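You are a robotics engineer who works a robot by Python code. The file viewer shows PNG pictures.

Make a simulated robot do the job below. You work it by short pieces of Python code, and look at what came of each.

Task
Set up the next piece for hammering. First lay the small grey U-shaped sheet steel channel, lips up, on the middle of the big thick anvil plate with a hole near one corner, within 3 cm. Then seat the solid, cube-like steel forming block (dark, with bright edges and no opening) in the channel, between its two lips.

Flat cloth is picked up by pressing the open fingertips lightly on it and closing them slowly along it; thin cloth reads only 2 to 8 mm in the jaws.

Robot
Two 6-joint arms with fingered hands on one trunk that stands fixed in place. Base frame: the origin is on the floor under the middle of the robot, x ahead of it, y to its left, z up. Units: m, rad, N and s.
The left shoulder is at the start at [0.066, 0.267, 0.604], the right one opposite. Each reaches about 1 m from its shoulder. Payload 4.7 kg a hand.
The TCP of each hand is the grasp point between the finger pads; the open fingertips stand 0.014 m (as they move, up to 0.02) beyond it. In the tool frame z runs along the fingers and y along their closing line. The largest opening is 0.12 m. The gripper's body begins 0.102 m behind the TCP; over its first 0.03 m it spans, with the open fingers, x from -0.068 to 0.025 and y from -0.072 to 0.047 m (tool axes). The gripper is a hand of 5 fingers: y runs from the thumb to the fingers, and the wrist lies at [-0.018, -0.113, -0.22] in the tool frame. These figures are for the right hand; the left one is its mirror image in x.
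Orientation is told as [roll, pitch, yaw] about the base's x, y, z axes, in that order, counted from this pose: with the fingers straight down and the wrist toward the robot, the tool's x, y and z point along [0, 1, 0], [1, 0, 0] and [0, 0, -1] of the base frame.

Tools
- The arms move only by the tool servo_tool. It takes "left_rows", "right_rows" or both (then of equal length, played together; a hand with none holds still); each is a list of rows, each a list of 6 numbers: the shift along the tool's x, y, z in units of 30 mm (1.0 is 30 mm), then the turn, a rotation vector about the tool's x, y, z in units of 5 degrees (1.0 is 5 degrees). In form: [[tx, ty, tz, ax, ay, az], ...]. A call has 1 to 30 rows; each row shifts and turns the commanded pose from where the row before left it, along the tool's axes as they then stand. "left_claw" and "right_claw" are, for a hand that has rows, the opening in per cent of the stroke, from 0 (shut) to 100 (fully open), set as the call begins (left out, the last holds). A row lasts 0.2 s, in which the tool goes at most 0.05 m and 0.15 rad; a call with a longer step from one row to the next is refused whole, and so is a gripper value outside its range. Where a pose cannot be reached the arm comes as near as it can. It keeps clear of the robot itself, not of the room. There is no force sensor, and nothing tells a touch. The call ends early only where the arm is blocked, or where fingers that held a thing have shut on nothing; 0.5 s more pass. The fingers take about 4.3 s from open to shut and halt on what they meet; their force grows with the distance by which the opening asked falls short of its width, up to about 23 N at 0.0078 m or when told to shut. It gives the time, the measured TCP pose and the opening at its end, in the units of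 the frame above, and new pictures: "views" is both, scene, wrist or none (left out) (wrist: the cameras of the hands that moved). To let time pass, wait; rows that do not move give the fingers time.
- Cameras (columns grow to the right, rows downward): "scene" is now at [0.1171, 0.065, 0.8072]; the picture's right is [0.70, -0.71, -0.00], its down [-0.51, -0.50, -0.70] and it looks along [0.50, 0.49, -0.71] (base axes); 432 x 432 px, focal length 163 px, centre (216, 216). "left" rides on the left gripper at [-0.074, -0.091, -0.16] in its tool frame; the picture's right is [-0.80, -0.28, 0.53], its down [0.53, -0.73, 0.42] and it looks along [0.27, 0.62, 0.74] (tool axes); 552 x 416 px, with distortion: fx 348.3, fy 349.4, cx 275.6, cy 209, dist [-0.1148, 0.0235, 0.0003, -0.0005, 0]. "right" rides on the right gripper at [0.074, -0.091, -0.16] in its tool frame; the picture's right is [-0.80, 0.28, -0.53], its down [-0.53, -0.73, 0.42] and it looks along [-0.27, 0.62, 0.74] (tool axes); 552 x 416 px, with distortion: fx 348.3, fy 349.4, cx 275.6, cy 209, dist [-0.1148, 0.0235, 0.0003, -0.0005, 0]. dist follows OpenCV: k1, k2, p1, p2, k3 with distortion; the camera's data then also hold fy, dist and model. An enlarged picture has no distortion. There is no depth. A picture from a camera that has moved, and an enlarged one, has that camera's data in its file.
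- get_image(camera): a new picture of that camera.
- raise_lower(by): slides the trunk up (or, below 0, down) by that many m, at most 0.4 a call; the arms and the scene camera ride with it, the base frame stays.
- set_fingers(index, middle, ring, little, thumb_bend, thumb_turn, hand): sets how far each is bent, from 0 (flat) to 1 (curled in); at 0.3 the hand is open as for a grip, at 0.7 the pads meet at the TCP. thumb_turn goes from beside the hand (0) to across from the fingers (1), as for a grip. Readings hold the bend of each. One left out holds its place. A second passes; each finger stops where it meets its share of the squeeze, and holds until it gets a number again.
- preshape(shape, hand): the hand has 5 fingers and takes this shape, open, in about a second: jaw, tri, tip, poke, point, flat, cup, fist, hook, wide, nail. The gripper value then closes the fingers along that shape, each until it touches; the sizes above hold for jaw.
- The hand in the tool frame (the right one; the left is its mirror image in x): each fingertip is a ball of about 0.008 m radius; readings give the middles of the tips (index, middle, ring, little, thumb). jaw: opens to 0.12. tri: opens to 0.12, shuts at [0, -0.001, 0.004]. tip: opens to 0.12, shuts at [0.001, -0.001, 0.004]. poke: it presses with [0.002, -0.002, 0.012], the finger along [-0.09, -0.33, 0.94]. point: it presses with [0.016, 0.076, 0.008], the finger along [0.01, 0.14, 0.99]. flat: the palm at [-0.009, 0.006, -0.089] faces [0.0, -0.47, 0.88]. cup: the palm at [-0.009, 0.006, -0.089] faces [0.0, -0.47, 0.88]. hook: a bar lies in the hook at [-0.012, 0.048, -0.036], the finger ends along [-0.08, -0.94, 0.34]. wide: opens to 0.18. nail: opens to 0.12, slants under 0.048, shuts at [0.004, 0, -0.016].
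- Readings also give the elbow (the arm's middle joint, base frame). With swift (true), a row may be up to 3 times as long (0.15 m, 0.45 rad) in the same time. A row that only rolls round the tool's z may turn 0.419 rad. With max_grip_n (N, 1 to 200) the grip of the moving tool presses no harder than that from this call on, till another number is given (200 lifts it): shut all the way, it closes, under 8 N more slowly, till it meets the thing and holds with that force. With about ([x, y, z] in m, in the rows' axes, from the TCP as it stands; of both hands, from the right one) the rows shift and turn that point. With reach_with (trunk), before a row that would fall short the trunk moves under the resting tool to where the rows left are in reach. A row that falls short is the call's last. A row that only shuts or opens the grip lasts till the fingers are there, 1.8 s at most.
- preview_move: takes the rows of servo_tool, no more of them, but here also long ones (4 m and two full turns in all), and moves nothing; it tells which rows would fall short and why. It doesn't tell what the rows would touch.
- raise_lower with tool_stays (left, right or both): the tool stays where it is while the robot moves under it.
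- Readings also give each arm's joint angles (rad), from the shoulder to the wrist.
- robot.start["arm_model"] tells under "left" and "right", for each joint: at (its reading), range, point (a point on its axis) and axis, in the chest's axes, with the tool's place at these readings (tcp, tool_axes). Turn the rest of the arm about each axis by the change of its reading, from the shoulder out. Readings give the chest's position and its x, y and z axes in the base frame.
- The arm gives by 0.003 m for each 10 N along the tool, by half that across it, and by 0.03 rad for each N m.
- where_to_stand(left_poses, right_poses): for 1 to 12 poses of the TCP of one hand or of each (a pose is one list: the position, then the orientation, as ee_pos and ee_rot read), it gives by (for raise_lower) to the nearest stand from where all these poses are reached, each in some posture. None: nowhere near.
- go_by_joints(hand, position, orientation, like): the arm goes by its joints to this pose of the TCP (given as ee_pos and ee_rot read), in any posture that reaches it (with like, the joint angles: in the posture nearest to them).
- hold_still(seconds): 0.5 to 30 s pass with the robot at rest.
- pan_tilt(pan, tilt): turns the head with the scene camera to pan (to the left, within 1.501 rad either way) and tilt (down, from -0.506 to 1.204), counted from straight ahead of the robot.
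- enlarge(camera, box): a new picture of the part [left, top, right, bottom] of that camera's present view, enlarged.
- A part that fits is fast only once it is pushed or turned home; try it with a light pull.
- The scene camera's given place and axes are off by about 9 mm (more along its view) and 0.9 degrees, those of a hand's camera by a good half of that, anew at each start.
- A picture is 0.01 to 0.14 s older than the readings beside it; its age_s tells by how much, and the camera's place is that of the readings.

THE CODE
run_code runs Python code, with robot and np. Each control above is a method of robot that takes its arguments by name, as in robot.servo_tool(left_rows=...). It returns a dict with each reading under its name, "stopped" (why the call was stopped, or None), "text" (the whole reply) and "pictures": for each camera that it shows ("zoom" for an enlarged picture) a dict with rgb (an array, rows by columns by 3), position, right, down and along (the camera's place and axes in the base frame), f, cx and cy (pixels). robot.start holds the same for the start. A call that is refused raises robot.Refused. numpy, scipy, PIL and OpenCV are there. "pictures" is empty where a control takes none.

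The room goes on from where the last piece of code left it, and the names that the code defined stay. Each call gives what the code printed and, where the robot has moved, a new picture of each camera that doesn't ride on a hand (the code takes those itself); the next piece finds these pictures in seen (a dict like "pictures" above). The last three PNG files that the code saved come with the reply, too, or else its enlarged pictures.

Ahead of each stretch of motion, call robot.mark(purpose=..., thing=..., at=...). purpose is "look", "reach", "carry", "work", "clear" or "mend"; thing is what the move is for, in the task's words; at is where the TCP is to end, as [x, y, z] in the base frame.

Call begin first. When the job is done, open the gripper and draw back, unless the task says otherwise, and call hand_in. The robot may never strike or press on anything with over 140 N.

Request:
begin()

```text
The code runs in /workdir/runs/start0.
t: 0.0
left_ee_pos: [0.4746, 0.5273, 0.2607]
left_ee_rot: [-0.004, 0.002, 0.001]
left_finger_gap: 0.1197
left_shape: jaw
left_bend: [0.3, 0.3, 0.3, 0.3, 0.3, 0.97]
left_fingertips: [[-0.0075, 0.0683, 0.0049], [0.0131, 0.067, 0.0048], [0.0334, 0.0693, -0.0006], [0.0503, 0.0674, -0.0234], [0.0001, -0.0687, 0.0019]]
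left_joint angles: [-0.168, 1.306, 0.0, 2.164, 0.908, -1.03, 0.618]
left_elbow: [0.0609, 0.6791, 0.4914]
right_ee_pos: [0.725, 0.0106, 0.3859]
right_ee_rot: [-0.001, 0.002, -0.001]
right_finger_gap: 0.1199
right_shape: jaw
right_bend: [0.3, 0.3, 0.3, 0.3, 0.3, 0.97]
right_fingertips: [[0.0073, 0.0681, 0.0036], [-0.0128, 0.0673, 0.0039], [-0.0331, 0.0685, 0.0007], [-0.0503, 0.0669, -0.0222], [0.0004, -0.0689, 0.0027]]
right_joint angles: [0.96, -0.264, 0.0, 1.576, -0.316, -1.857, 0.255]
right_elbow: [0.4038, -0.0994, 0.3761]
trunk travel left (down, up): [-0.08, 0.86]
chest position: [0.0031, -0.0001, 0.6037]
chest axes: [[1.0, -0.0002, -0.0036], [0.0002, 1.0, -0.0021], [0.0036, 0.0021, 1.0]]
head pan, tilt: [0.778, 0.789]
at 0 s; pictures: scene
```

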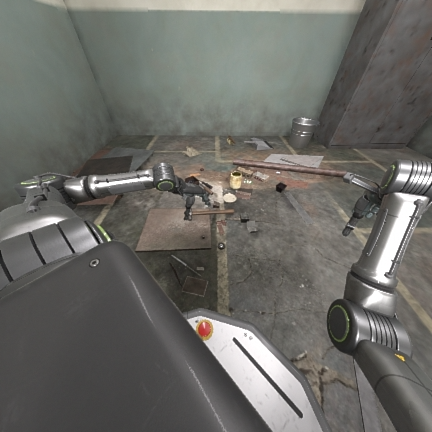

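```python
from PIL import Image
print(robot.start.keys())
p=robot.start['pictures']['scene']
print({k:v for k,v in p.items() if k!='rgb'})
print(robot.start['arm_model'])
r=robot.enlarge(camera='scene',box=[120,140,300,320])
r=robot.enlarge(camera='scene',box=[190,160,290,260])
r=robot.enlarge(camera='scene',box=[140,210,240,310])
print(r['text'])
```

```text
dict_keys(['stopped', 'text', 't', 'left_ee_pos', 'left_ee_rot', 'left_finger_gap', 'left_shape', 'left_bend', 'left_fingertips', 'left_joint angles', 'left_elbow', 'right_ee_pos', 'right_ee_rot', 'right_finger_gap', 'right_shape', 'right_bend', 'right_fingertips', 'right_joint angles', 'right_elbow', 'trunk travel left (down, up)', 'chest position', 'chest axes', 'head pan, tilt', 'pictures', 'arm_model'])
{'position': array([0.1171, 0.065 , 0.8072]), 'right': array([ 0.702 , -0.7122, -0.001 ]), 'down': array([-0.5081, -0.4998, -0.7015]), 'along': array([ 0.4991,  0.4929, -0.7127]), 'f': 163.0, 'cx': 216.0, 'cy': 216.0, 'age_s': 0.027}
{'left': {'at': [-0.16755, 1.30586, 0.0, 2.16386, 0.90722, -1.0294, 0.61872], 'range': [[-1.15192, 2.96706], [-0.40143, 2.56563], [0.0, 0.0], [0.03491, 2.51327], [-2.86234, 2.86234], [-2.00713, 2.00713], [-3.00197, 3.00197]], 'point': [[0.0678, 0.19, 0.0009], [0.0641, 0.2655, 0.0013], [0.0528, 0.3889, -0.0311], [0.0583, 0.6784, -0.1117], [0.1643, 0.6533, -0.1201], [0.3566, 0.543, -0.1173], [0.39, 0.5431, -0.1611]], 'axis': [[0.0011, -0.9547, -0.2975], [0.9866, 0.0496, -0.1557], [0.0, 0.0, 0.0], [-0.1375, -0.2633, -0.9549], [-0.8674, 0.4974, -0.0123], [-0.4614, -0.8134, -0.3544], [-0.6066, -0.0022, 0.795]], 'slides': [False, False, False, False, False, False, False], 'tcp': [0.4714, 0.5258, -0.337], 'tool_axes': [[0.0004, 1.0, 0.0031], [1.0, -0.0004, 0.006], [0.006, 0.0031, -1.0]]},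 'right': {'at': [0.96011, -0.26372, 0.0, 1.57568, -0.31573, -1.85651, 0.25464], 'range': [[-1.15192, 2.96706], [-0.40143, 2.56563], [0.0, 0.0], [0.03491, 2.51327], [-2.86234, 2.86234], [-2.00713, 2.00713], [-3.00197, 3.00197]], 'point': [[0.0679, -0.1926, 0.0001], [0.0861, -0.2653, 0.0091], [0.1751, -0.2181, -0.0701], [0.4012, -0.1002, -0.2293], [0.483, -0.0633, -0.1669], [0.6087, -0.0104, 0.0078], [0.6421, -0.0102, -0.0359]], 'axis': [[-0.001, -0.956, 0.2935], [-0.5707, -0.2404, -0.7852], [0.0, 0.0, 0.0], [0.4379, -0.898, -0.0433], [0.5673, 0.2386, 0.7881], [0.1997, -0.9684, 0.1495], [0.6066, 0.0024, -0.795]], 'slides': [False, False, False, False, False, False, False], 'tcp': [0.7235, 0.0082, -0.2117], 'tool_axes': [[0.0005, 1.0, 0.0034], [1.0, -0.0006, 0.0061], [0.0061, 0.0034, -1.0]]}}
4.32 times; it has an f, cx and cy of its own
at 0 s; pictures: 002_zoom.png, 003_zoom.png, 004_zoom.png
```

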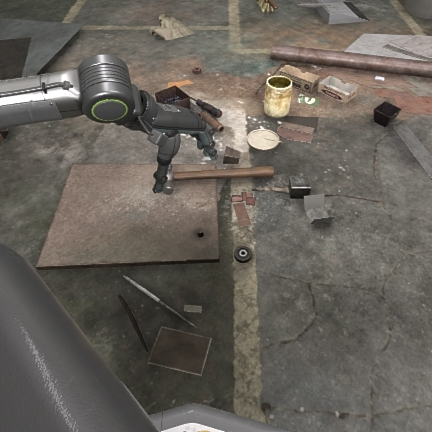

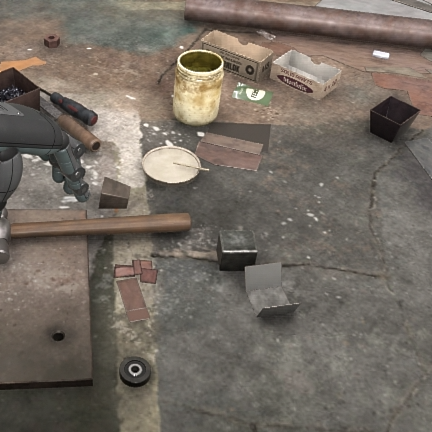

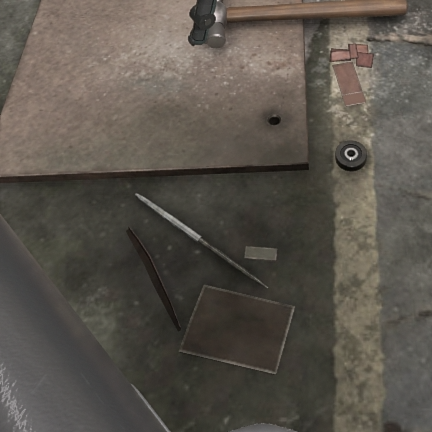

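```python
def save(p,n): Image.fromarray(np.asarray(p['rgb']).astype('uint8')).save(n)
z1=robot.enlarge(camera='scene',box=[230,203,270,243])['pictures']['zoom']; save(z1,'z1.png')
L0=robot.get_image(camera='left')['pictures']['left']; save(L0,'L0.png')
R0=robot.get_image(camera='right')['pictures']['right']; save(R0,'R0.png')
for q in (z1,L0,R0): print({k:v for k,v in q.items() if k!='rgb'})
```

```text
{'position': array([0.1171, 0.065 , 0.8072]), 'right': array([ 0.702 , -0.7122, -0.001 ]), 'down': array([-0.5081, -0.4998, -0.7015]), 'along': array([ 0.4991,  0.4929, -0.7127]), 'f': 1759.9, 'cx': -151.2, 'cy': 140.4, 'age_s': 0.027}
{'position': array([0.3828, 0.4522, 0.4216]), 'right': array([-0.2796, -0.804 , -0.5249]), 'down': array([-0.733 ,  0.5318, -0.4241]), 'along': array([ 0.6201,  0.2662, -0.738 ]), 'f': 348.3, 'cx': 275.6, 'cy': 209.0, 'fy': 349.4, 'dist': array([-0.1148,  0.0235,  0.0003, -0.0005,  0.    ]), 'model': 'radial', 'age_s': 0.039}
{'position': array([0.6356, 0.0841, 0.547 ]), 'right': array([ 0.2804, -0.8024,  0.5267]), 'down': array([-0.7329, -0.5334, -0.4223]), 'along': array([ 0.6198, -0.2676, -0.7377]), 'f': 348.3, 'cx': 275.6, 'cy': 209.0, 'fy': 349.4, 'dist': array([-0.1148,  0.0235,  0.0003, -0.0005,  0.    ]), 'model': 'radial', 'age_s': 0.02}
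at 0 s; pictures: z1.png, L0.png, R0.png
```

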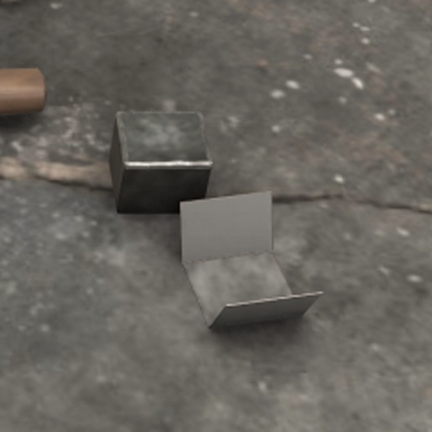

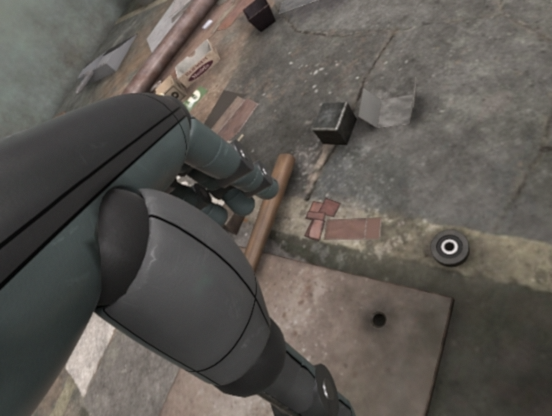

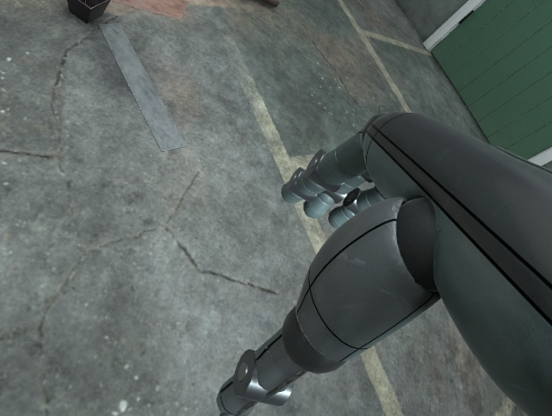

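```python
z2=robot.enlarge(camera='left',box=[305,65,425,155])['pictures']['zoom']; save(z2,'z2.png')
z3=robot.enlarge(camera='scene',box=[130,185,220,275])['pictures']['zoom']; 
def up(p,n,k=2): 
    im=Image.fromarray(np.asarray(p['rgb']).astype('uint8')); im.resize((im.width*k,im.height*k),Image.BICUBIC).save(n)
up(z2,'z2.png'); up(z3,'z3.png'); up(z1,'z1.png')
for q in (z2,z3): print({k:v for k,v in q.items() if k!='rgb'}, q['rgb'].shape)
```

```text
{'position': array([0.3828, 0.4522, 0.4216]), 'right': array([-0.2796, -0.804 , -0.5249]), 'down': array([-0.733 ,  0.5318, -0.4241]), 'along': array([ 0.6201,  0.2662, -0.738 ]), 'f': 1516.9, 'cx': -127.9, 'cy': 652.5, 'age_s': 0.039} (417, 552, 3)
{'position': array([0.1171, 0.065 , 0.8072]), 'right': array([ 0.702 , -0.7122, -0.001 ]), 'down': array([-0.5081, -0.4998, -0.7015]), 'along': array([ 0.4991,  0.4929, -0.7127]), 'f': 782.2, 'cx': 412.8, 'cy': 148.8, 'age_s': 0.027} (432, 432, 3)
at 0 s; pictures: z2.png, z3.png, z1.png
```

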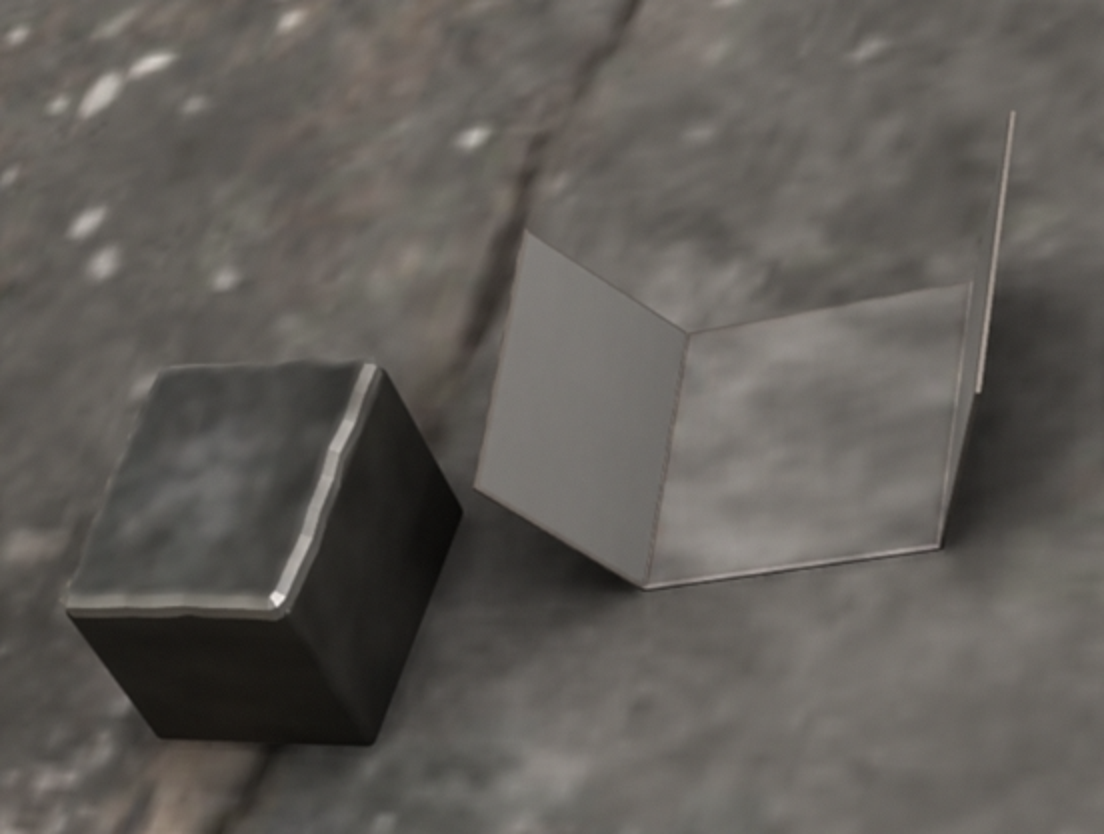

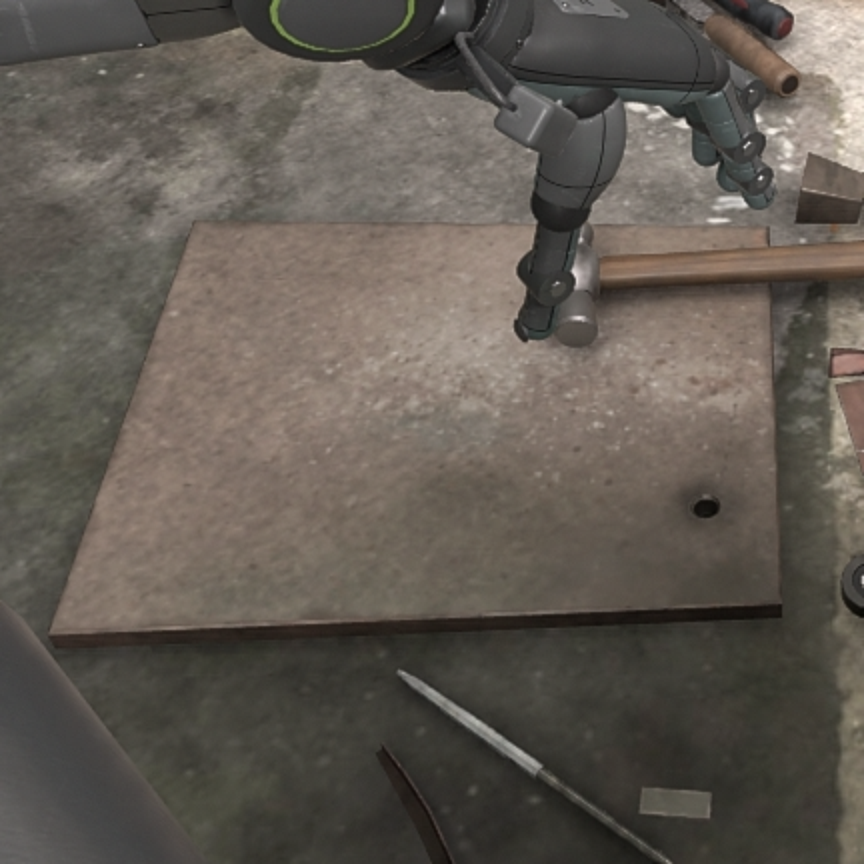

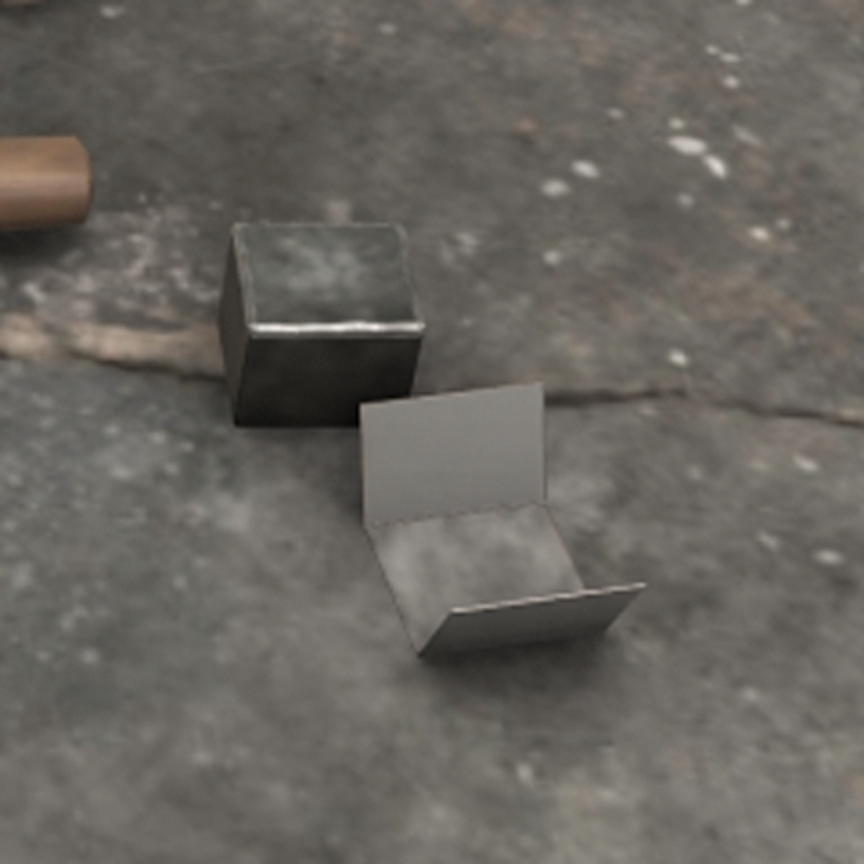

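```python
import cv2
def ray(p,u,v,k=1):
    u=(u+0.5)/k-0.5 if k!=1 else u; v=(v+0.5)/k-0.5 if k!=1 else v
    if 'dist' in p:
        K=np.array([[p['f'],0,p['cx']],[0,p['fy'],p['cy']],[0,0,1]])
        x,y=cv2.undistortPoints(np.array([[[u,v]]],float),K,np.array(p['dist']))[0,0]
    else:
        x=(u-p['cx'])/p['f']; y=(v-p['cy'])/p['f']
    d=np.array(p['right'])*x+np.array(p['down'])*y+np.array(p['along'])
    return np.array(p['position']),d/np.linalg.norm(d)
def onz(p,u,v,z,k=1):
    o,d=ray(p,u,v,k); return o+d*(z-o[2])/d[2]
def tri(rs):
    A=np.zeros((3,3));b=np.zeros(3)
    for o,d in rs:
        M=np.eye(3)-np.outer(d,d);A+=M;b+=M@o
    x=np.linalg.solve(A,b)
    return x,[np.linalg.norm(np.cross(x-o,d)) for o,d in rs]
np.set_printoptions(precision=4,suppress=True)
pts={'A':((526,229),(542,382)),'B':((474,488),(361,405)),'C':((689,334),(547,503)),'D':((645,588),(367,527)),'E':((972,283),(603,630)),'F':((942,547),(421,656)),'G':((1013,112),(645,584)),'H':((979,392),(453,610)),
'b1':((66,607),(233,225)),'b2':((160,367),(405,225)),'b3':((380,362),(425,328)),'b4':((285,612),(248,331)),'b4b':((373,744),(236,425)),'b1b':((160,738),(218,322))}
for n,(a,b) in pts.items():
    x,e=tri([ray(z2,*a,2),ray(z1,*b,2)]); print(n,x,np.round(e,4),'| z0 L',onz(z2,*a,0,2),'S',onz(z1,*b,0,2))
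for z in (0.015,0.02,0.025):
    c=[onz(z3,*q,z,2) for q in [(194,223),(768,228),(781,603),(50,634)]]
    print(z,np.array(c),np.mean(c,0))
print(onz(z3,781,616,0,2),onz(z3,55,647,0,2))
print('hole',tri([ray(z3,705,506,2),ray(L0,379,319)]))
print('corner',tri([ray(z3,781,603,2),ray(L0,452,297)]))
print('hammer',onz(z3,577,330,0.035,2),onz(z3,585,230,0.035,2))
```

```text
A [0.7961 0.385  0.0486] [0.0026 0.0026] | z0 L [0.8543 0.3766 0.    ] S [0.8361 0.404  0.    ]
B [0.7507 0.4169 0.0499] [0.0029 0.0029] | z0 L [ 0.8047  0.4126 -0.    ] S [0.7885 0.4384 0.    ]
C [0.7876 0.3698 0.0139] [0.0029 0.0029] | z0 L [0.8056 0.3672 0.    ] S [0.7956 0.3738 0.    ]
D [0.7418 0.4017 0.0156] [0.0034 0.0034] | z0 L [0.7603 0.4    0.    ] S [0.7497 0.4069 0.    ]
E [0.7617 0.3311 0.0109] [0.0034 0.0034] | z0 L [0.7765 0.3278 0.    ] S [0.7662 0.3335 0.    ]
F [0.7165 0.3625 0.012 ] [0.0036 0.0036] | z0 L [0.731  0.3597 0.    ] S [0.721  0.3657 0.    ]
G [0.7541 0.3201 0.0469] [0.0028 0.0028] | z0 L [ 0.8049  0.3033 -0.    ] S [0.7896 0.3346 0.    ]
H [0.708  0.3522 0.0484] [0.0031 0.0031] | z0 L [0.7549 0.3391 0.    ] S [0.7416 0.3693 0.    ]
b1 [0.7687 0.4815 0.0654] [0.002 0.002] | z0 L [0.8428 0.4877 0.    ] S [0.8234 0.5167 0.    ]
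b2 [0.8093 0.4471 0.0609] [0.0022 0.0022] | z0 L [0.8851 0.447  0.    ] S [0.8628 0.4767 0.    ]
b3 [0.78   0.4176 0.0588] [0.0019 0.0019] | z0 L [0.8477 0.4124 0.    ] S [0.8294 0.4441 0.    ]
b4 [0.74   0.4523 0.0626] [0.0025 0.0025] | z0 L [0.8063 0.453  0.    ] S [0.789  0.4833 0.    ]
b4b [0.7422 0.4523 0.021 ] [0.0034 0.0034] | z0 L [0.7658 0.4529 0.    ] S [0.7546 0.4609 0.    ]
b1b [0.7701 0.4821 0.0235] [0.0033 0.0033] | z0 L [0.7977 0.4849 0.    ] S [0.7854 0.4926 0.    ]
0.015 [[0.3971 1.0043 0.015 ]
 [0.6937 0.695  0.015 ]
 [0.4714 0.453  0.015 ]
 [0.1554 0.7434 0.015 ]] [0.4294 0.7239 0.015 ]
0.02 [[0.3953 0.9984 0.02  ]
 [0.69   0.691  0.02  ]
 [0.4691 0.4506 0.02  ]
 [0.1552 0.7391 0.02  ]] [0.4274 0.7198 0.02  ]
0.025 [[0.3936 0.9925 0.025 ]
 [0.6864 0.687  0.025 ]
 [0.4669 0.4481 0.025 ]
 [0.1549 0.7349 0.025 ]] [0.4254 0.7156 0.025 ]
[0.4716 0.4537 0.    ] [0.154  0.7457 0.    ]
hole (array([0.4894, 0.5285, 0.0281]), [np.float64(0.007685399270647558), np.float64(0.007685399270647431)])
corner (array([0.476 , 0.4484, 0.0208]), [np.float64(0.0072168835081866094), np.float64(0.007216883508186461)])
hammer [0.5176 0.6983 0.035 ] [0.5847 0.772  0.035 ]
at 0 s; pictures: none, as the robot has not moved
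```

```python
from scipy.spatial.transform import Rotation as Rot
from scipy.optimize import least_squares
def tiles(cam,boxes):
    out=[]
    for b in boxes:
        q=robot.enlarge(camera=cam,box=list(b))['pictures']['zoom']; q['cam']=cam; out.append(q)
    return out
CAL={'scene':np.zeros(6),'left':np.zeros(6),'right':np.zeros(6)}
def pose(p,cal=None):
    cal=CAL if cal is None else cal
    R=np.array([p['right'],p['down'],p['along']]).T
    U,_,Vt=np.linalg.svd(R);R=U@Vt
    c=cal[p['cam']]
    return np.array(p['position'])+R@c[:3], R@Rot.from_rotvec(c[3:]).as_matrix()
def proj(p,X,cal=None):
    o,R=pose(p,cal); Y=(np.asarray(X)-o)@R
    x=Y[...,0]/Y[...,2]; y=Y[...,1]/Y[...,2]
    if 'dist' in p:
        k1,k2,p1,p2,k3=p['dist'];r2=x*x+y*y;g=1+k1*r2+k2*r2*r2
        x,y=x*g+2*p1*x*y+p2*(r2+2*x*x),y*g+p1*(r2+2*y*y)+2*p2*x*y
    uv=np.stack([p['f']*x+p['cx'],p.get('fy',p['f'])*y+p['cy']],-1)
    return np.where(Y[...,2:3]>0,uv,-1e4)
def cray(p,u,v,k=1,cal=None):
    o,R=pose(p,cal); q=dict(p,position=o,right=R[:,0],down=R[:,1],along=R[:,2]); return ray(q,u,v,k)
def conz(p,u,v,z,k=1):
    o,d=cray(p,u,v,k); return o+d*(z-o[2])/d[2]
def ortho(ps,x0,x1,y0,y1,res,z=0):
    xs=np.arange(x0,x1,res);ys=np.arange(y0,y1,res)
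    X=np.stack(list(np.meshgrid(xs,ys))+[np.full((len(ys),len(xs)),z)],-1)
    out=np.zeros(X.shape,np.uint8);m=np.zeros(X.shape[:2],bool)
    for p in ps:
        uv=proj(p,X).astype(np.float32);h,w=p['rgb'].shape[:2]
        ok=(uv[...,0]>=0)&(uv[...,0]<=w-1)&(uv[...,1]>=0)&(uv[...,1]<=h-1)
        im=cv2.remap(np.asarray(p['rgb']).astype(np.uint8),uv[...,0],uv[...,1],cv2.INTER_LINEAR)
        out[ok]=im[ok];m|=ok
    return out,m
z1['cam']=z3['cam']='scene';z2['cam']=L0['cam']='left';R0['cam']='right'
S0=tiles('scene',[(u,v,u+72,v+72) for u in (125,195,265,335) for v in (150,220)])
LT0=tiles('left',[(u,v,u+184,v+139) for u in (186,366) for v in (0,137,275)])
RT0=tiles('right',[(u,v,u+184,v+139) for u in (0,180) for v in (0,137,275)])
B=(0.1,1.5,-0.1,1.05,0.001)
for n,ps in (('oS',S0),('oL',LT0),('oR',RT0)):
    im,m=ortho(ps,*B); Image.fromarray(im[::-1]).save(n+'.png')
```

```text
at 0 s; pictures: oS.png, oL.png, oR.png
```

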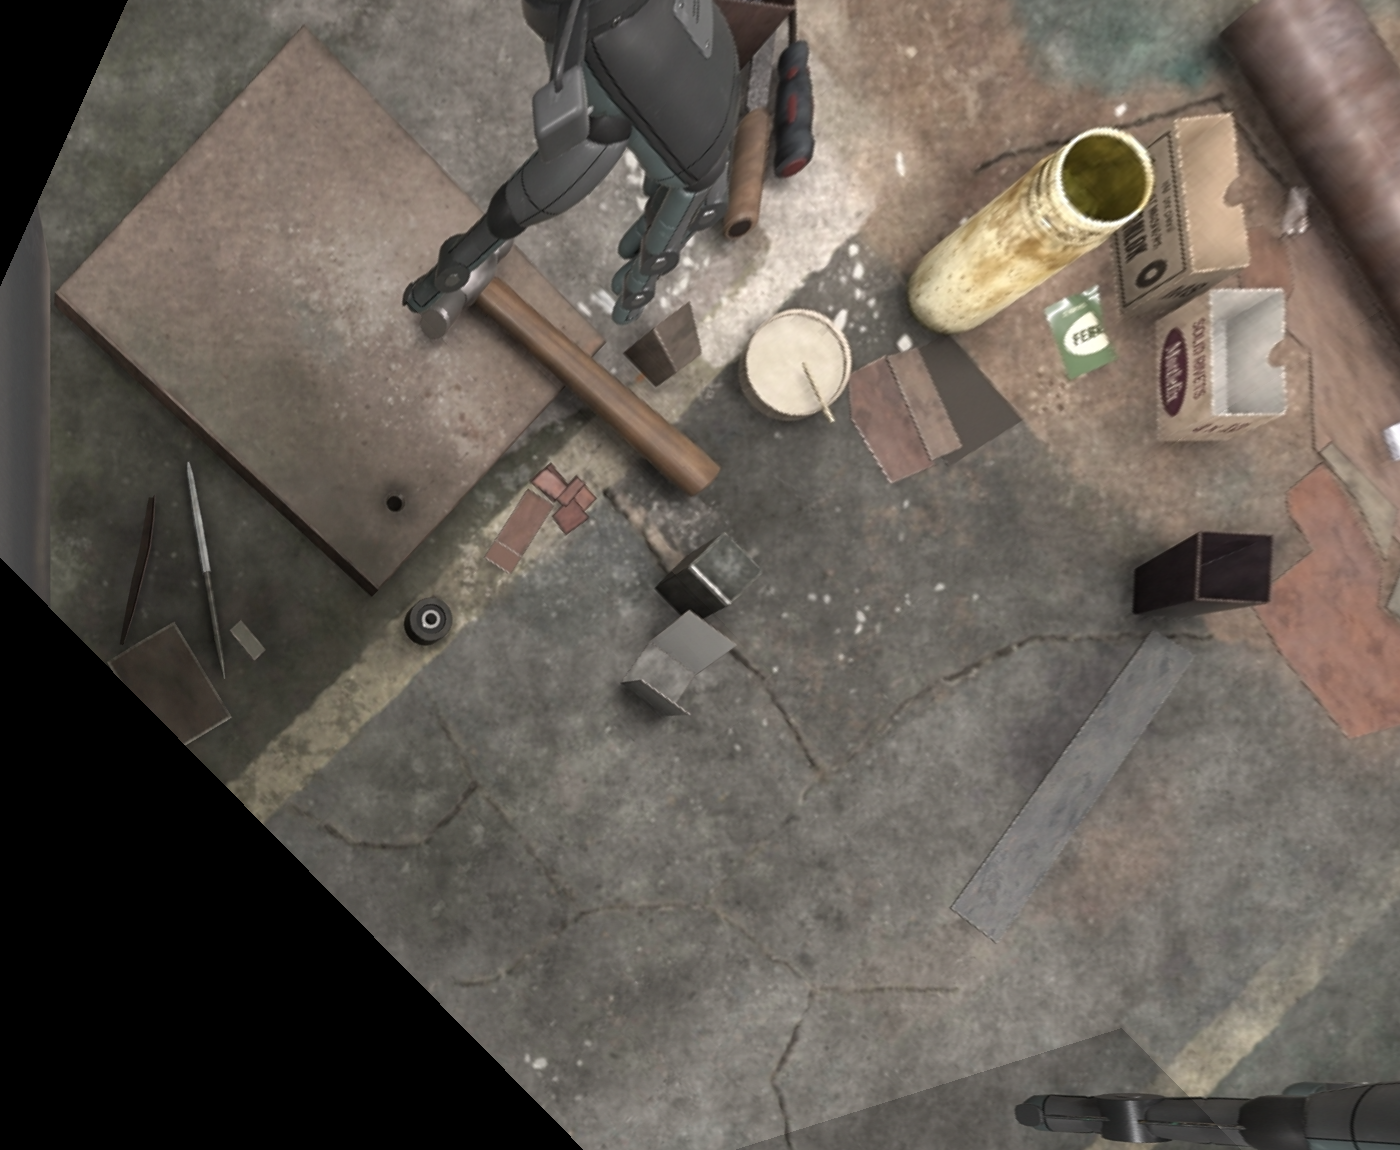

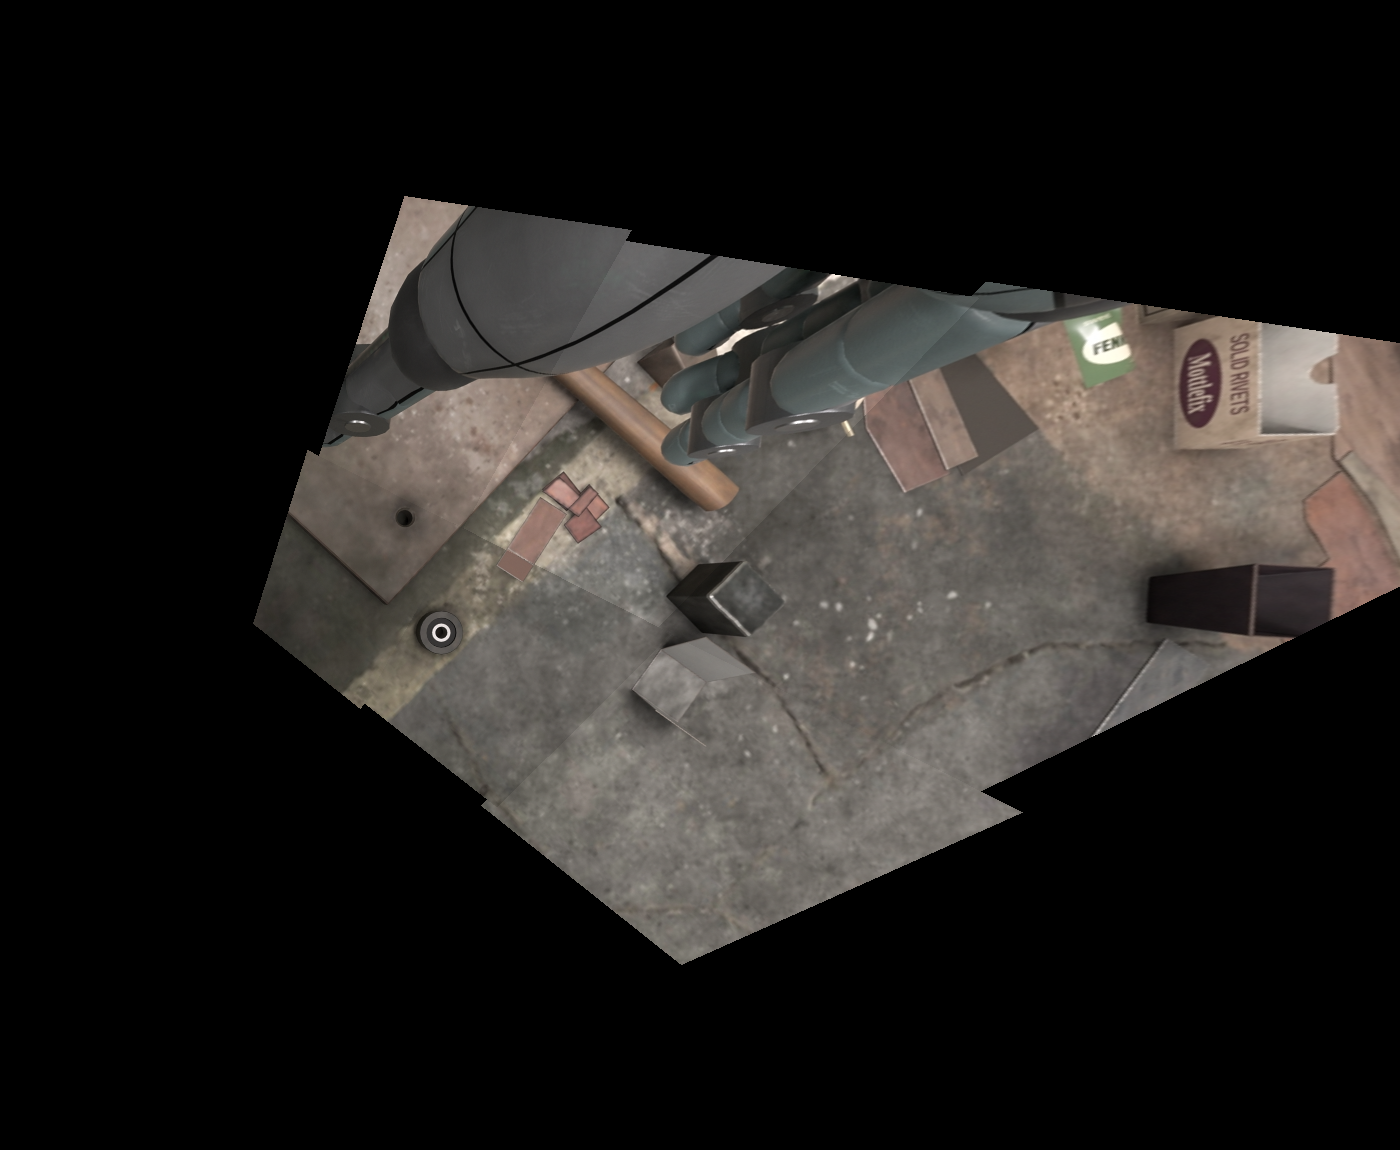

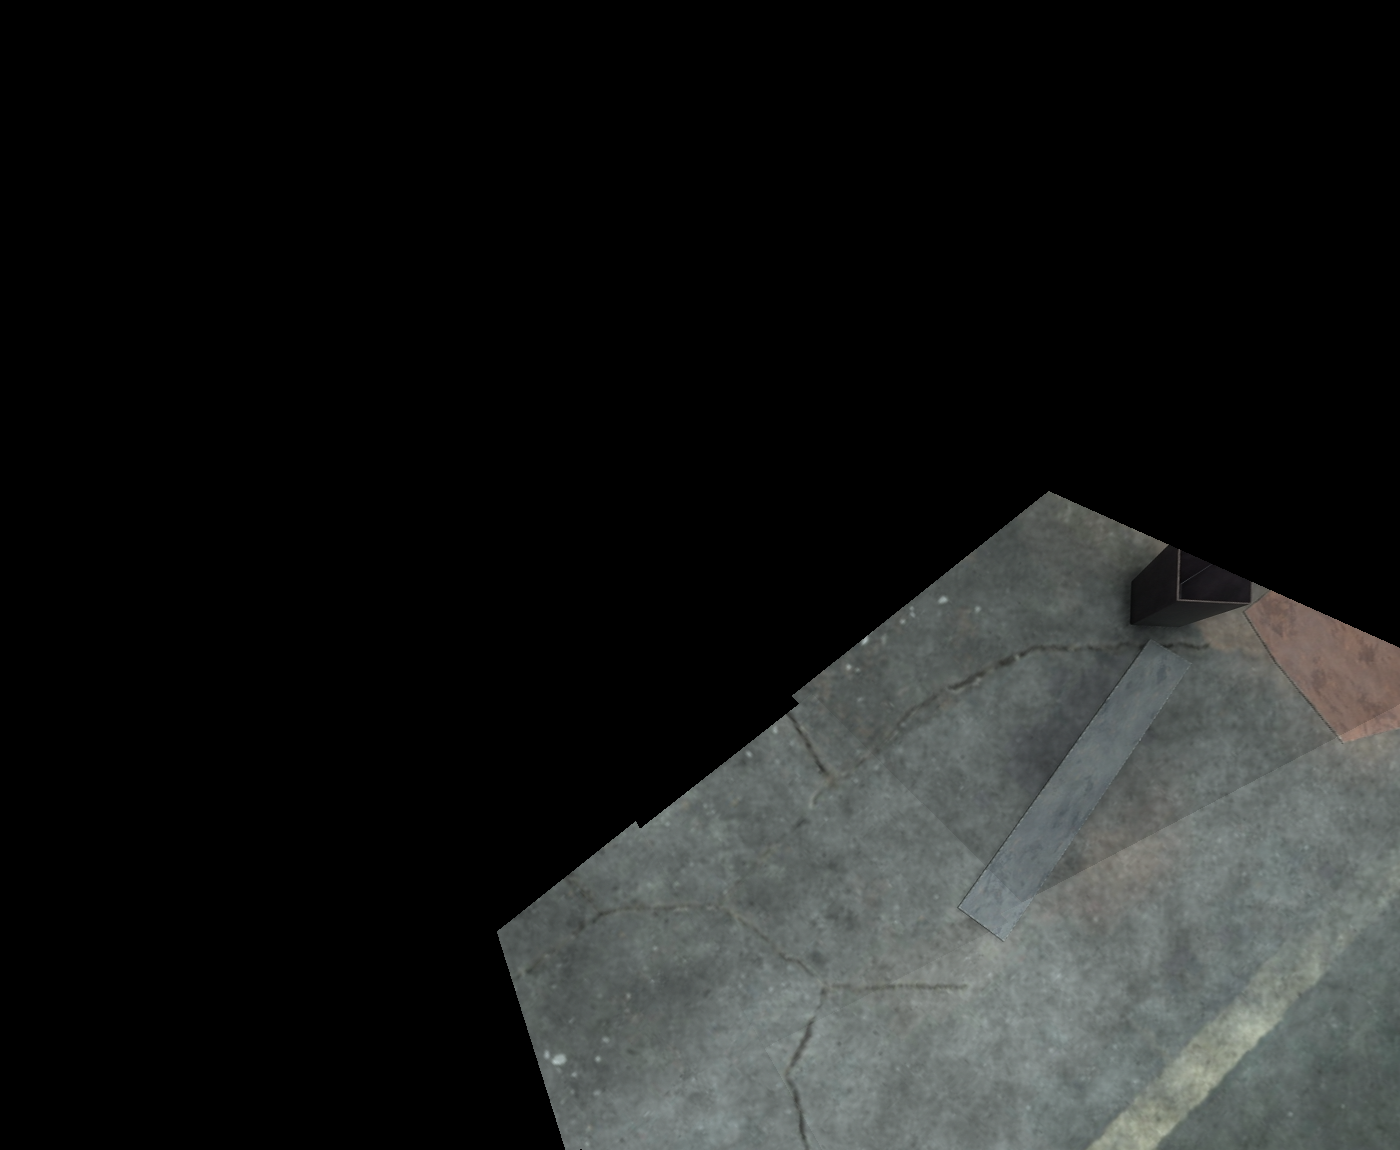

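```python
def hp(im):
    g=cv2.cvtColor(im,cv2.COLOR_RGB2GRAY).astype(np.float32)
    return cv2.GaussianBlur(g,(0,0),1.2)-cv2.GaussianBlur(g,(0,0),8)
def match(pa,pb,B,w=24,s=26,step=35,thr=0.75,z=0):
    a,ma=ortho(pa,*B,z=z);b,mb=ortho(pb,*B,z=z);a=hp(a);b=hp(b);out=[]
    for i in range(w+s,a.shape[0]-w-s,step):
        for j in range(w+s,a.shape[1]-w-s,step):
            if not(ma[i-w:i+w+1,j-w:j+w+1].all() and mb[i-w-s//2:i+w+s//2+1,j-w-s//2:j+w+s//2+1].all()):continue
            c=cv2.matchTemplate(b[i-w-s:i+w+s+1,j-w-s:j+w+s+1],a[i-w:i+w+1,j-w:j+w+1],cv2.TM_CCOEFF_NORMED)
            _,mx,_,(x,y)=cv2.minMaxLoc(c)
            if mx<thr or x in(0,2*s) or y in (0,2*s):continue
            dx=(c[y,x-1]-c[y,x+1])/(2*(c[y,x-1]-2*c[y,x]+c[y,x+1]));dy=(c[y-1,x]-c[y+1,x])/(2*(c[y-1,x]-2*c[y,x]+c[y+1,x]))
            Xa=np.array([B[0]+j*B[4],B[2]+i*B[4],z]);Xb=Xa+np.array([x+dx-s,y+dy-s,0])*B[4]
            out.append((proj(pa[0],Xa),proj(pb[0],Xb)))
    return dict(a=pa[0],b=pb[0],ua=np.array([o[0] for o in out]),ub=np.array([o[1] for o in out]),z=z)
def back(p,uv,z,cal):
    o,R=pose(p,cal);d=np.c_[(uv[:,0]-p['cx'])/p['f'],(uv[:,1]-p['cy'])/p['f'],np.ones(len(uv))]@R.T
    return o+d*((z-o[2])/d[:,2:3])
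SIG={'scene':np.r_[.005,.005,.008,[.009]*3],'left':np.r_[.003,.003,.005,[.0055]*3],'right':np.r_[.003,.003,.005,[.0055]*3]}
def fit(Ms,s=0.001):
    ks=list(CAL)
    def res(x,raw=False):
        cal={k:x[6*i:6*i+6] for i,k in enumerate(ks)}
        e=[(back(m['a'],m['ua'],m['z'],cal)-back(m['b'],m['ub'],m['z'],cal))[:,:2] for m in Ms]
        if raw:return e
        r=np.concatenate(e).ravel()/s; r=np.sign(r)*np.sqrt(np.log1p(r*r))
        return np.r_[r,np.concatenate([cal[k]/SIG[k] for k in ks])]
    x=least_squares(res,np.concatenate([CAL[k] for k in ks]),x_scale=0.005).x
    for i,k in enumerate(ks):CAL[k]=x[6*i:6*i+6]
    print([(len(e),np.round(np.median(np.linalg.norm(e,axis=1)),5)) for e in res(x,True)],CAL)
Ms=[match(S0,LT0,B),match(S0,RT0,B),match(LT0,RT0,B)]
fit(Ms,0.005);fit(Ms,0.001)
P={}
for n,(a,b) in pts.items():
    x,e=tri([cray(z2,*a,2),cray(z1,*b,2)]);P[n]=x; print(n,x,np.round(e,4))
for z in (0.015,0.02,0.025):
    c=[conz(z3,*q,z,2) for q in [(194,223),(768,228),(781,603),(50,634)]]
    print(z,np.array(c),np.mean(c,0))
print(conz(z3,781,616,0,2),conz(z3,55,647,0,2))
print('hole',tri([cray(z3,705,506,2),cray(L0,379,319)]))
print('corner',tri([cray(z3,781,603,2),cray(L0,452,297)]))
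```

```text
[(240, np.float64(0.00057)), (245, np.float64(0.00036)), (51, np.float64(0.00075))] {'scene': array([ 0.0058,  0.002 ,  0.023 ,  0.0021,  0.0071, -0.009 ]), 'left': array([-0.0028,  0.0021,  0.0058, -0.0008,  0.0051, -0.0098]), 'right': array([ 0.0043,  0.0026, -0.0114,  0.003 , -0.0005,  0.0059])}
[(240, np.float64(0.00025)), (245, np.float64(0.00022)), (51, np.float64(0.00022))] {'scene': array([ 0.0064,  0.0031,  0.0253,  0.005 ,  0.0059, -0.0078]), 'left': array([-0.0031,  0.0027,  0.0075, -0.0005,  0.0027, -0.0105]), 'right': array([ 0.0043,  0.0032, -0.0101,  0.0049, -0.0044,  0.0094])}
A [0.817  0.3889 0.0331] [0.0001 0.0001]
B [0.7724 0.4214 0.0321] [0. 0.]
C [ 0.8073  0.3732 -0.0008] [0.0002 0.0002]
D [ 0.7618  0.4055 -0.0009] [0.0001 0.0001]
E [ 0.7789  0.3337 -0.0011] [0.0001 0.0001]
F [ 0.7338  0.3651 -0.0014] [0.0002 0.0002]
G [0.7707 0.3226 0.0356] [0.0001 0.0001]
H [0.725  0.3547 0.0356] [0.0002 0.0002]
b1 [0.7959 0.4895 0.0419] [0.0004 0.0004]
b2 [0.8347 0.4534 0.0409] [0.0001 0.0001]
b3 [0.8025 0.4224 0.0411] [0.0005 0.0005]
b4 [0.764  0.4584 0.0418] [0.0003 0.0003]
b4b [0.7657 0.458  0.0001] [0.0002 0.0002]
b1b [ 0.797   0.4898 -0.0006] [0.0002 0.0002]
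0.015 [[0.4121 0.9841 0.015 ]
 [0.7043 0.6864 0.015 ]
 [0.4864 0.4485 0.015 ]
 [0.177  0.7283 0.015 ]] [0.4449 0.7118 0.015 ]
0.02 [[0.4103 0.9782 0.02  ]
 [0.7006 0.6824 0.02  ]
 [0.4841 0.446  0.02  ]
 [0.1767 0.724  0.02  ]] [0.4429 0.7077 0.02  ]
0.025 [[0.4085 0.9723 0.025 ]
 [0.6969 0.6785 0.025 ]
 [0.4818 0.4436 0.025 ]
 [0.1764 0.7198 0.025 ]] [0.4409 0.7035 0.025 ]
[0.4869 0.4493 0.    ] [0.1758 0.7307 0.    ]
hole (array([0.5013, 0.5301, 0.0178]), [np.float64(0.00028481151396654515), np.float64(0.0002848115139663487)])
corner (array([0.4874, 0.4492, 0.0134]), [np.float64(0.00028437839227991526), np.float64(0.000284378392279854)])
at 0 s; pictures: none, as the robot has not moved
```

```python
from scipy.spatial.transform import Slerp
RZ=np.array([[0,1,0],[1,0,0],[0,0,-1.]]).T
def Rof(rpy): return Rot.from_euler('xyz',rpy).as_matrix()@RZ
def RY(yaw,tilt=0): return Rof([0,-np.radians(tilt),np.radians(yaw)])
def rpy(R): return Rot.from_matrix(R@RZ.T).as_euler('xyz')
def torows(p,R,poses):
    rows=[]
    for q,Q in poses:
        rows.append([float(v) for v in np.r_[R.T@(np.array(q)-p)/0.03,np.degrees(Rot.from_matrix(R.T@Q).as_rotvec())/5]]);p,R=np.array(q),Q
    return rows
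st=robot.start
cp=np.array(st['left_ee_pos']);cR=Rof(st['left_ee_rot'])
print('hammer',conz(z3,577,330,0.032,2),conz(z3,585,230,0.032,2))
PC=np.array([0.445,0.712,0.015])
def u(a): return np.array([np.cos(np.radians(a)),np.sin(np.radians(a)),0])
g=np.array([0.7705,0.3694,0.027])-0.035*u(54.7)
for y1,y2 in ((105,15),(0,90),(-30,60),(20,-70)):
    pl=PC-0.035*u(y1)+[0,0,0.027]
    poses=[(g+[0,0,0.07],RY(54.7,20)),(g,RY(54.7,20)),(g+[0,0,0.1],RY(54.7,20)),(pl+[0,0,0.1],RY(y1,20)),(pl,RY(y1,20)),(pl+[0,0,0.1],RY(y1,20)),([0.799,0.456,0.12],RY(-43)),([0.799,0.456,0.028],RY(-43)),([0.799,0.456,0.13],RY(-43)),(PC+[0,0,0.12],RY(y2)),(PC+[0,0,0.028],RY(y2))]
    print(y1,y2,robot.preview_move(left_rows=torows(cp,cR,poses))['text'])
```

```text
hammer [0.5322 0.6901 0.032 ] [0.5982 0.7628 0.032 ]
105 15 left hand would fall short: row 8, 9 (row 8: the arm is stretched; short by 0.058 m and 0.0 rad; another posture of the arm reaches the last pose; with reach_with the robot looks for a place from which the rows are in reach)
left fingertips at the last pose, as now bent (base frame): [[0.511, 0.723, 0.041], [0.506, 0.742, 0.04], [0.502, 0.762, 0.045], [0.495, 0.779, 0.068], [0.377, 0.694, 0.042]]
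0 90 left hand would fall short: row 8, 9 (row 8: the arm is stretched; short by 0.065 m and 0.0 rad; another posture of the arm reaches the last pose; with reach_with the robot looks for a place from which the rows are in reach)
left fingertips at the last pose, as now bent (base frame): [[0.451, 0.78, 0.041], [0.431, 0.78, 0.04], [0.411, 0.781, 0.045], [0.393, 0.779, 0.067], [0.444, 0.643, 0.042]]
-30 60 left hand would fall short: row 8, 9 (row 8: the arm is stretched; short by 0.067 m and 0.0 rad; another posture of the arm reaches the last pose; with reach_with the robot looks for a place from which the rows are in reach)
left fingertips at the last pose, as now bent (base frame): [[0.484, 0.768, 0.041], [0.467, 0.778, 0.04], [0.45, 0.789, 0.045], [0.433, 0.796, 0.067], [0.409, 0.653, 0.042]]
20 -70 left hand would fall short: row 8, 9 (row 8: the arm is stretched; short by 0.063 m and 0.0 rad; another posture of the arm reaches the last pose; with reach_with the robot looks for a place from which the rows are in reach)
left fingertips at the last pose, as now bent (base frame): [[0.46, 0.646, 0.041], [0.479, 0.653, 0.04], [0.498, 0.659, 0.045], [0.515, 0.667, 0.067], [0.42, 0.777, 0.042]]
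at 0 s; pictures: scene
```

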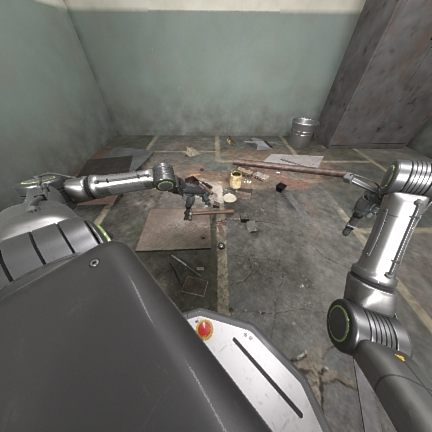

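```python
AM=robot.start['arm_model']['left']
CH=np.array(st['chest position']);CA=np.array(st['chest axes']).T
def fk(q,dz=0):
    T=np.eye(4);pts_=[]
    for i in range(7):
        a=np.array(AM['axis'][i]);p=np.array(AM['point'][i]);pts_.append(T[:3,:3]@p+T[:3,3])
        if np.linalg.norm(a)<.5:continue
        R=Rot.from_rotvec(a/np.linalg.norm(a)*(q[i]-AM['at'][i])).as_matrix();M=np.eye(4);M[:3,:3]=R;M[:3,3]=p-R@p;T=T@M
    return CH+[0,0,dz]+CA@(T[:3,:3]@AM['tcp']+T[:3,3]),CA@T[:3,:3]@np.array(AM['tool_axes']).T,[CH+[0,0,dz]+CA@x for x in pts_]
idx=[0,1,3,4,5,6];lo=np.array(AM['range'])[idx,0];hi=np.array(AM['range'])[idx,1]
def ik(p,R,q0,dz=0):
    def f(x):
        q=np.zeros(7);q[idx]=x;a,b,_=fk(q,dz);return np.r_[a-p,0.3*Rot.from_matrix(b@R.T).as_rotvec()]
    s=least_squares(f,np.clip(np.array(q0)[idx],lo+1e-4,hi-1e-4),bounds=(lo,hi));q=np.zeros(7);q[idx]=s.x
    return q,np.linalg.norm(s.fun)
q0=np.array(st['left_joint angles']);print(fk(q0)[0])
for dz in (0,-0.07):
  print('dz',dz)
  print('chan',*ik(g,RY(54.7,20),q0,dz))
  for y in (-43,47):
    for t in (0,10,20,30):
        print('block',y,t,*ik(np.array([0.799,0.456,0.028]),RY(y,t),q0,dz))
  for y in (-70,-35,0,20,55,90,110):
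    print('plate',y,*ik(PC+[0,0,0.028],RY(y,15),q0,dz))
for t in (0,10,20):
    print(robot.where_to_stand(left_poses=[[0.799,0.456,0.028,*map(float,rpy(RY(-43,t)))]])['text'])
```

```text
[0.473  0.5249 0.2637]
dz 0
chan [ 0.5104  0.0052  0.      1.0324 -0.9177 -1.1462  1.3437] 2.80387399838134e-08
block -43 0 [ 0.8975  0.5019  0.      0.1708  1.1679 -0.9316 -1.4707] 0.026846691889953485
block -43 10 [ 0.8493  0.5236  0.      0.1708  1.4253 -0.9357 -1.649 ] 0.0261712314749828
block -43 20 [ 0.7987  0.5363  0.      0.1709  1.675  -0.9634 -1.8202] 0.03073375210891234
block -43 30 [ 0.7494  0.5399  0.      0.1709  1.9041 -1.0106 -1.972 ] 0.04016611094247379
block 47 0 [ 0.7183  0.3135  0.      0.7029 -0.2056 -0.9995  0.9547] 1.637628094410328e-11
block 47 10 [ 0.6355  0.2659  0.      0.8202 -0.433  -0.9511  1.0815] 8.773940451245828e-12
block 47 20 [ 0.5804  0.219   0.      0.8542 -0.7001 -0.8798  1.2506] 9.165764206080812e-10
block 47 30 [ 0.551   0.1774  0.      0.8155 -1.0216 -0.8199  1.4932] 2.1296452751380822e-12
plate -70 [ 0.4464  0.9427  0.      0.1701  1.6779 -1.6761 -2.3324] 0.024903659087842856
plate -35 [-0.0044  0.9759  0.      0.8257  2.1164 -1.0987 -1.7181] 2.1181506129249547e-09
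plate 0 [-0.2756  0.9668  0.      1.3276  1.7413 -0.3743 -0.8466] 9.876801374296301e-11
plate 20 [-0.3128  0.9154  0.      1.5094  0.4966 -0.3726  0.5476] 8.089481868346942e-10
plate 55 [-0.2158  0.765   0.      1.6488 -0.1086 -0.9946  1.2852] 3.090031820144039e-11
plate 90 [-0.0024  0.6388  0.      1.5404 -0.2688 -1.5397  1.5804] 1.9352919668440043e-08
plate 110 [ 0.1385  0.6108  0.      1.3744 -0.276  -1.7704  1.7674] 3.521160173536058e-08
dz -0.07
chan [ 0.5023  0.0089  0.      1.2599 -0.8509 -1.2831  1.16  ] 2.0782372982840928e-11
block -43 0 [ 0.9741  0.5452  0.      0.1707  1.1275 -1.0493 -1.405 ] 0.0022837660437431046
block -43 10 [ 0.9089  0.5703  0.      0.2014  1.3705 -1.0474 -1.5477] 1.1954921459487755e-10
block -43 20 [ 0.8667  0.5848  0.      0.1708  1.6254 -1.0611 -1.7302] 0.0026758599752103054
block -43 30 [ 0.8115  0.5889  0.      0.1709  1.8598 -1.0968 -1.8801] 0.01029850160112033
block 47 0 [ 0.6884  0.3471  0.      0.9667 -0.1488 -1.226   0.8848] 4.414393865371825e-09
block 47 10 [ 0.6133  0.2963  0.      1.0687 -0.3494 -1.1536  0.963 ] 5.4564867756939246e-09
block 47 20 [ 0.5535  0.2447  0.      1.1126 -0.5755 -1.057   1.068 ] 4.6875398106500644e-08
block 47 30 [ 0.5092  0.1974  0.      1.1032 -0.8387 -0.9557  1.2268] 6.467686936958444e-12
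plate -70 [ 0.4988  1.0087  0.      0.1699  1.6722 -1.7922 -2.2743] 0.0007566042465377195
plate -35 [-0.1165  1.1023  0.      1.0647  2.1868 -1.0239 -1.5613] 5.070704333661734e-14
plate 0 [-0.3652  1.1231  0.      1.5038  1.6159 -0.3262 -0.539 ] 9.025328398360446e-09
plate 20 [-0.3862  1.0774  0.      1.6789  0.4368 -0.4507  0.7882] 8.423786829936107e-15
plate 55 [-0.2475  0.9049  0.      1.8184  0.0097 -1.1382  1.3213] 3.641144683985086e-13
plate 90 [-0.0089  0.742   0.      1.7123 -0.1671 -1.7032  1.5526] 3.990422670658936e-08
plate 110 [ 0.1325  0.6982  0.      1.5524 -0.2026 -1.936   1.7175] 1.4951851246287133e-07
by: None
by: None
by: None
at 0 s; pictures: scene
```

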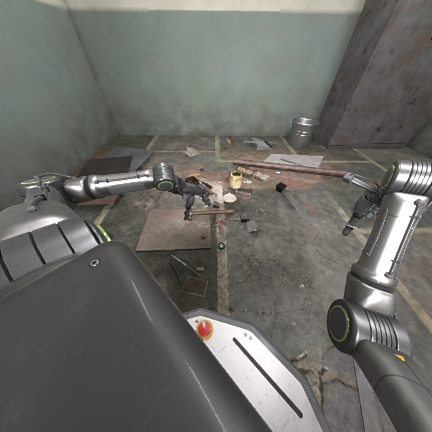

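```python
def RL(yaw,lean,tilt=0): return RY(yaw,tilt)@Rot.from_rotvec([0,np.radians(lean),0]).as_matrix()
print(RL(-43,20))
for dz in (0,-0.06):
  for l in (15,20,25,30,35):
    print(dz,'block',l,*ik(np.array([0.799,0.456,0.028]),RL(-43,l),q0,dz))
for y in (-60,-43,-20,0,20,40,60,90):
    print('plate blk',y,*ik(PC+[0,0,0.028],RL(y,25),q0,0))
for y in (0,55,90,110,130):
    print('plate ch',y,*ik(PC-0.035*u(y)+[0,0,0.028],RY(y,20),q0,0))
for l in (20,25,30):
    print(robot.where_to_stand(left_poses=[[0.799,0.456,0.028,*map(float,rpy(RL(-43,l)))]])['text'])
```

```text
[[ 0.6409  0.7314  0.2333]
 [ 0.6872 -0.682   0.2501]
 [ 0.342   0.     -0.9397]]
0 block 15 [ 0.7317  0.4695  0.      0.5281  0.991  -0.8297 -1.3494] 8.89303931041314e-09
0 block 20 [ 0.6576  0.4546  0.      0.6817  0.8957 -0.7939 -1.28  ] 6.481064228834963e-12
0 block 25 [ 0.6026  0.4376  0.      0.7866  0.8082 -0.7473 -1.2389] 2.190614748789988e-08
0 block 30 [ 0.5577  0.4189  0.      0.8639  0.7228 -0.6936 -1.2115] 1.461600099881098e-09
0 block 35 [ 0.5198  0.3988  0.      0.921   0.6376 -0.6337 -1.1921] 1.9594838821525983e-10
-0.06 block 15 [ 0.6703  0.5097  0.      0.8222  0.8888 -0.9878 -1.1283] 2.004103533377921e-08
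-0.06 block 20 [ 0.6191  0.4948  0.      0.9248  0.8113 -0.9468 -1.0976] 3.678594544223108e-10
-0.06 block 25 [ 0.575   0.4776  0.      1.0068  0.732  -0.9012 -1.0771] 8.023730053567982e-12
-0.06 block 30 [ 0.536   0.4584  0.      1.0725  0.651  -0.8512 -1.0638] 1.8736366023852323e-13
-0.06 block 35 [ 0.5009  0.4376  0.      1.1243  0.5685 -0.7964 -1.0556] 2.622652102362312e-08
plate blk -60 [-0.1376  1.002   0.      1.1585  1.8871 -0.8983 -2.0099] 6.394123837583652e-10
plate blk -43 [-0.2199  0.993   0.      1.3313  1.6688 -0.6374 -1.5633] 3.103278314505895e-14
plate blk -20 [-0.2569  0.9483  0.      1.5057  0.932  -0.5276 -0.603 ] 5.028627702733244e-09
plate blk 0 [-0.2261  0.8832  0.      1.5948  0.403  -0.7236  0.0622] 7.870211537887145e-09
plate blk 20 [-0.1514  0.8085  0.      1.6187  0.1477 -1.0087  0.4223] 5.2055368357193385e-11
plate blk 40 [-0.0496  0.7428  0.      1.5752  0.0089 -1.2838  0.6661] 7.702896639977188e-15
plate blk 60 [ 0.0657  0.6994  0.      1.4683 -0.0626 -1.5188  0.8799] 2.6605839201435072e-11
plate blk 90 [ 0.2468  0.6816  0.      1.2044 -0.0529 -1.7752  1.2083] 2.1119907204855512e-13
plate ch 0 [-0.3784  0.9663  0.      1.35    2.2172 -0.2972 -1.3088] 6.376523582019498e-12
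plate ch 55 [-0.2817  0.6834  0.      1.744  -0.2991 -1.0104  1.3502] 4.678259454953633e-10
plate ch 90 [-0.0061  0.5303  0.      1.5906 -0.4646 -1.5841  1.5659] 4.3313793451037514e-14
plate ch 110 [ 0.1713  0.5118  0.      1.3705 -0.4627 -1.8167  1.7483] 3.4765375852217566e-11
plate ch 130 [ 0.3603  0.5306  0.      1.0524 -0.3667 -1.9559  1.9807] 1.7543304696487183e-11
by: None
by: None
by: None
at 0 s; pictures: scene
```

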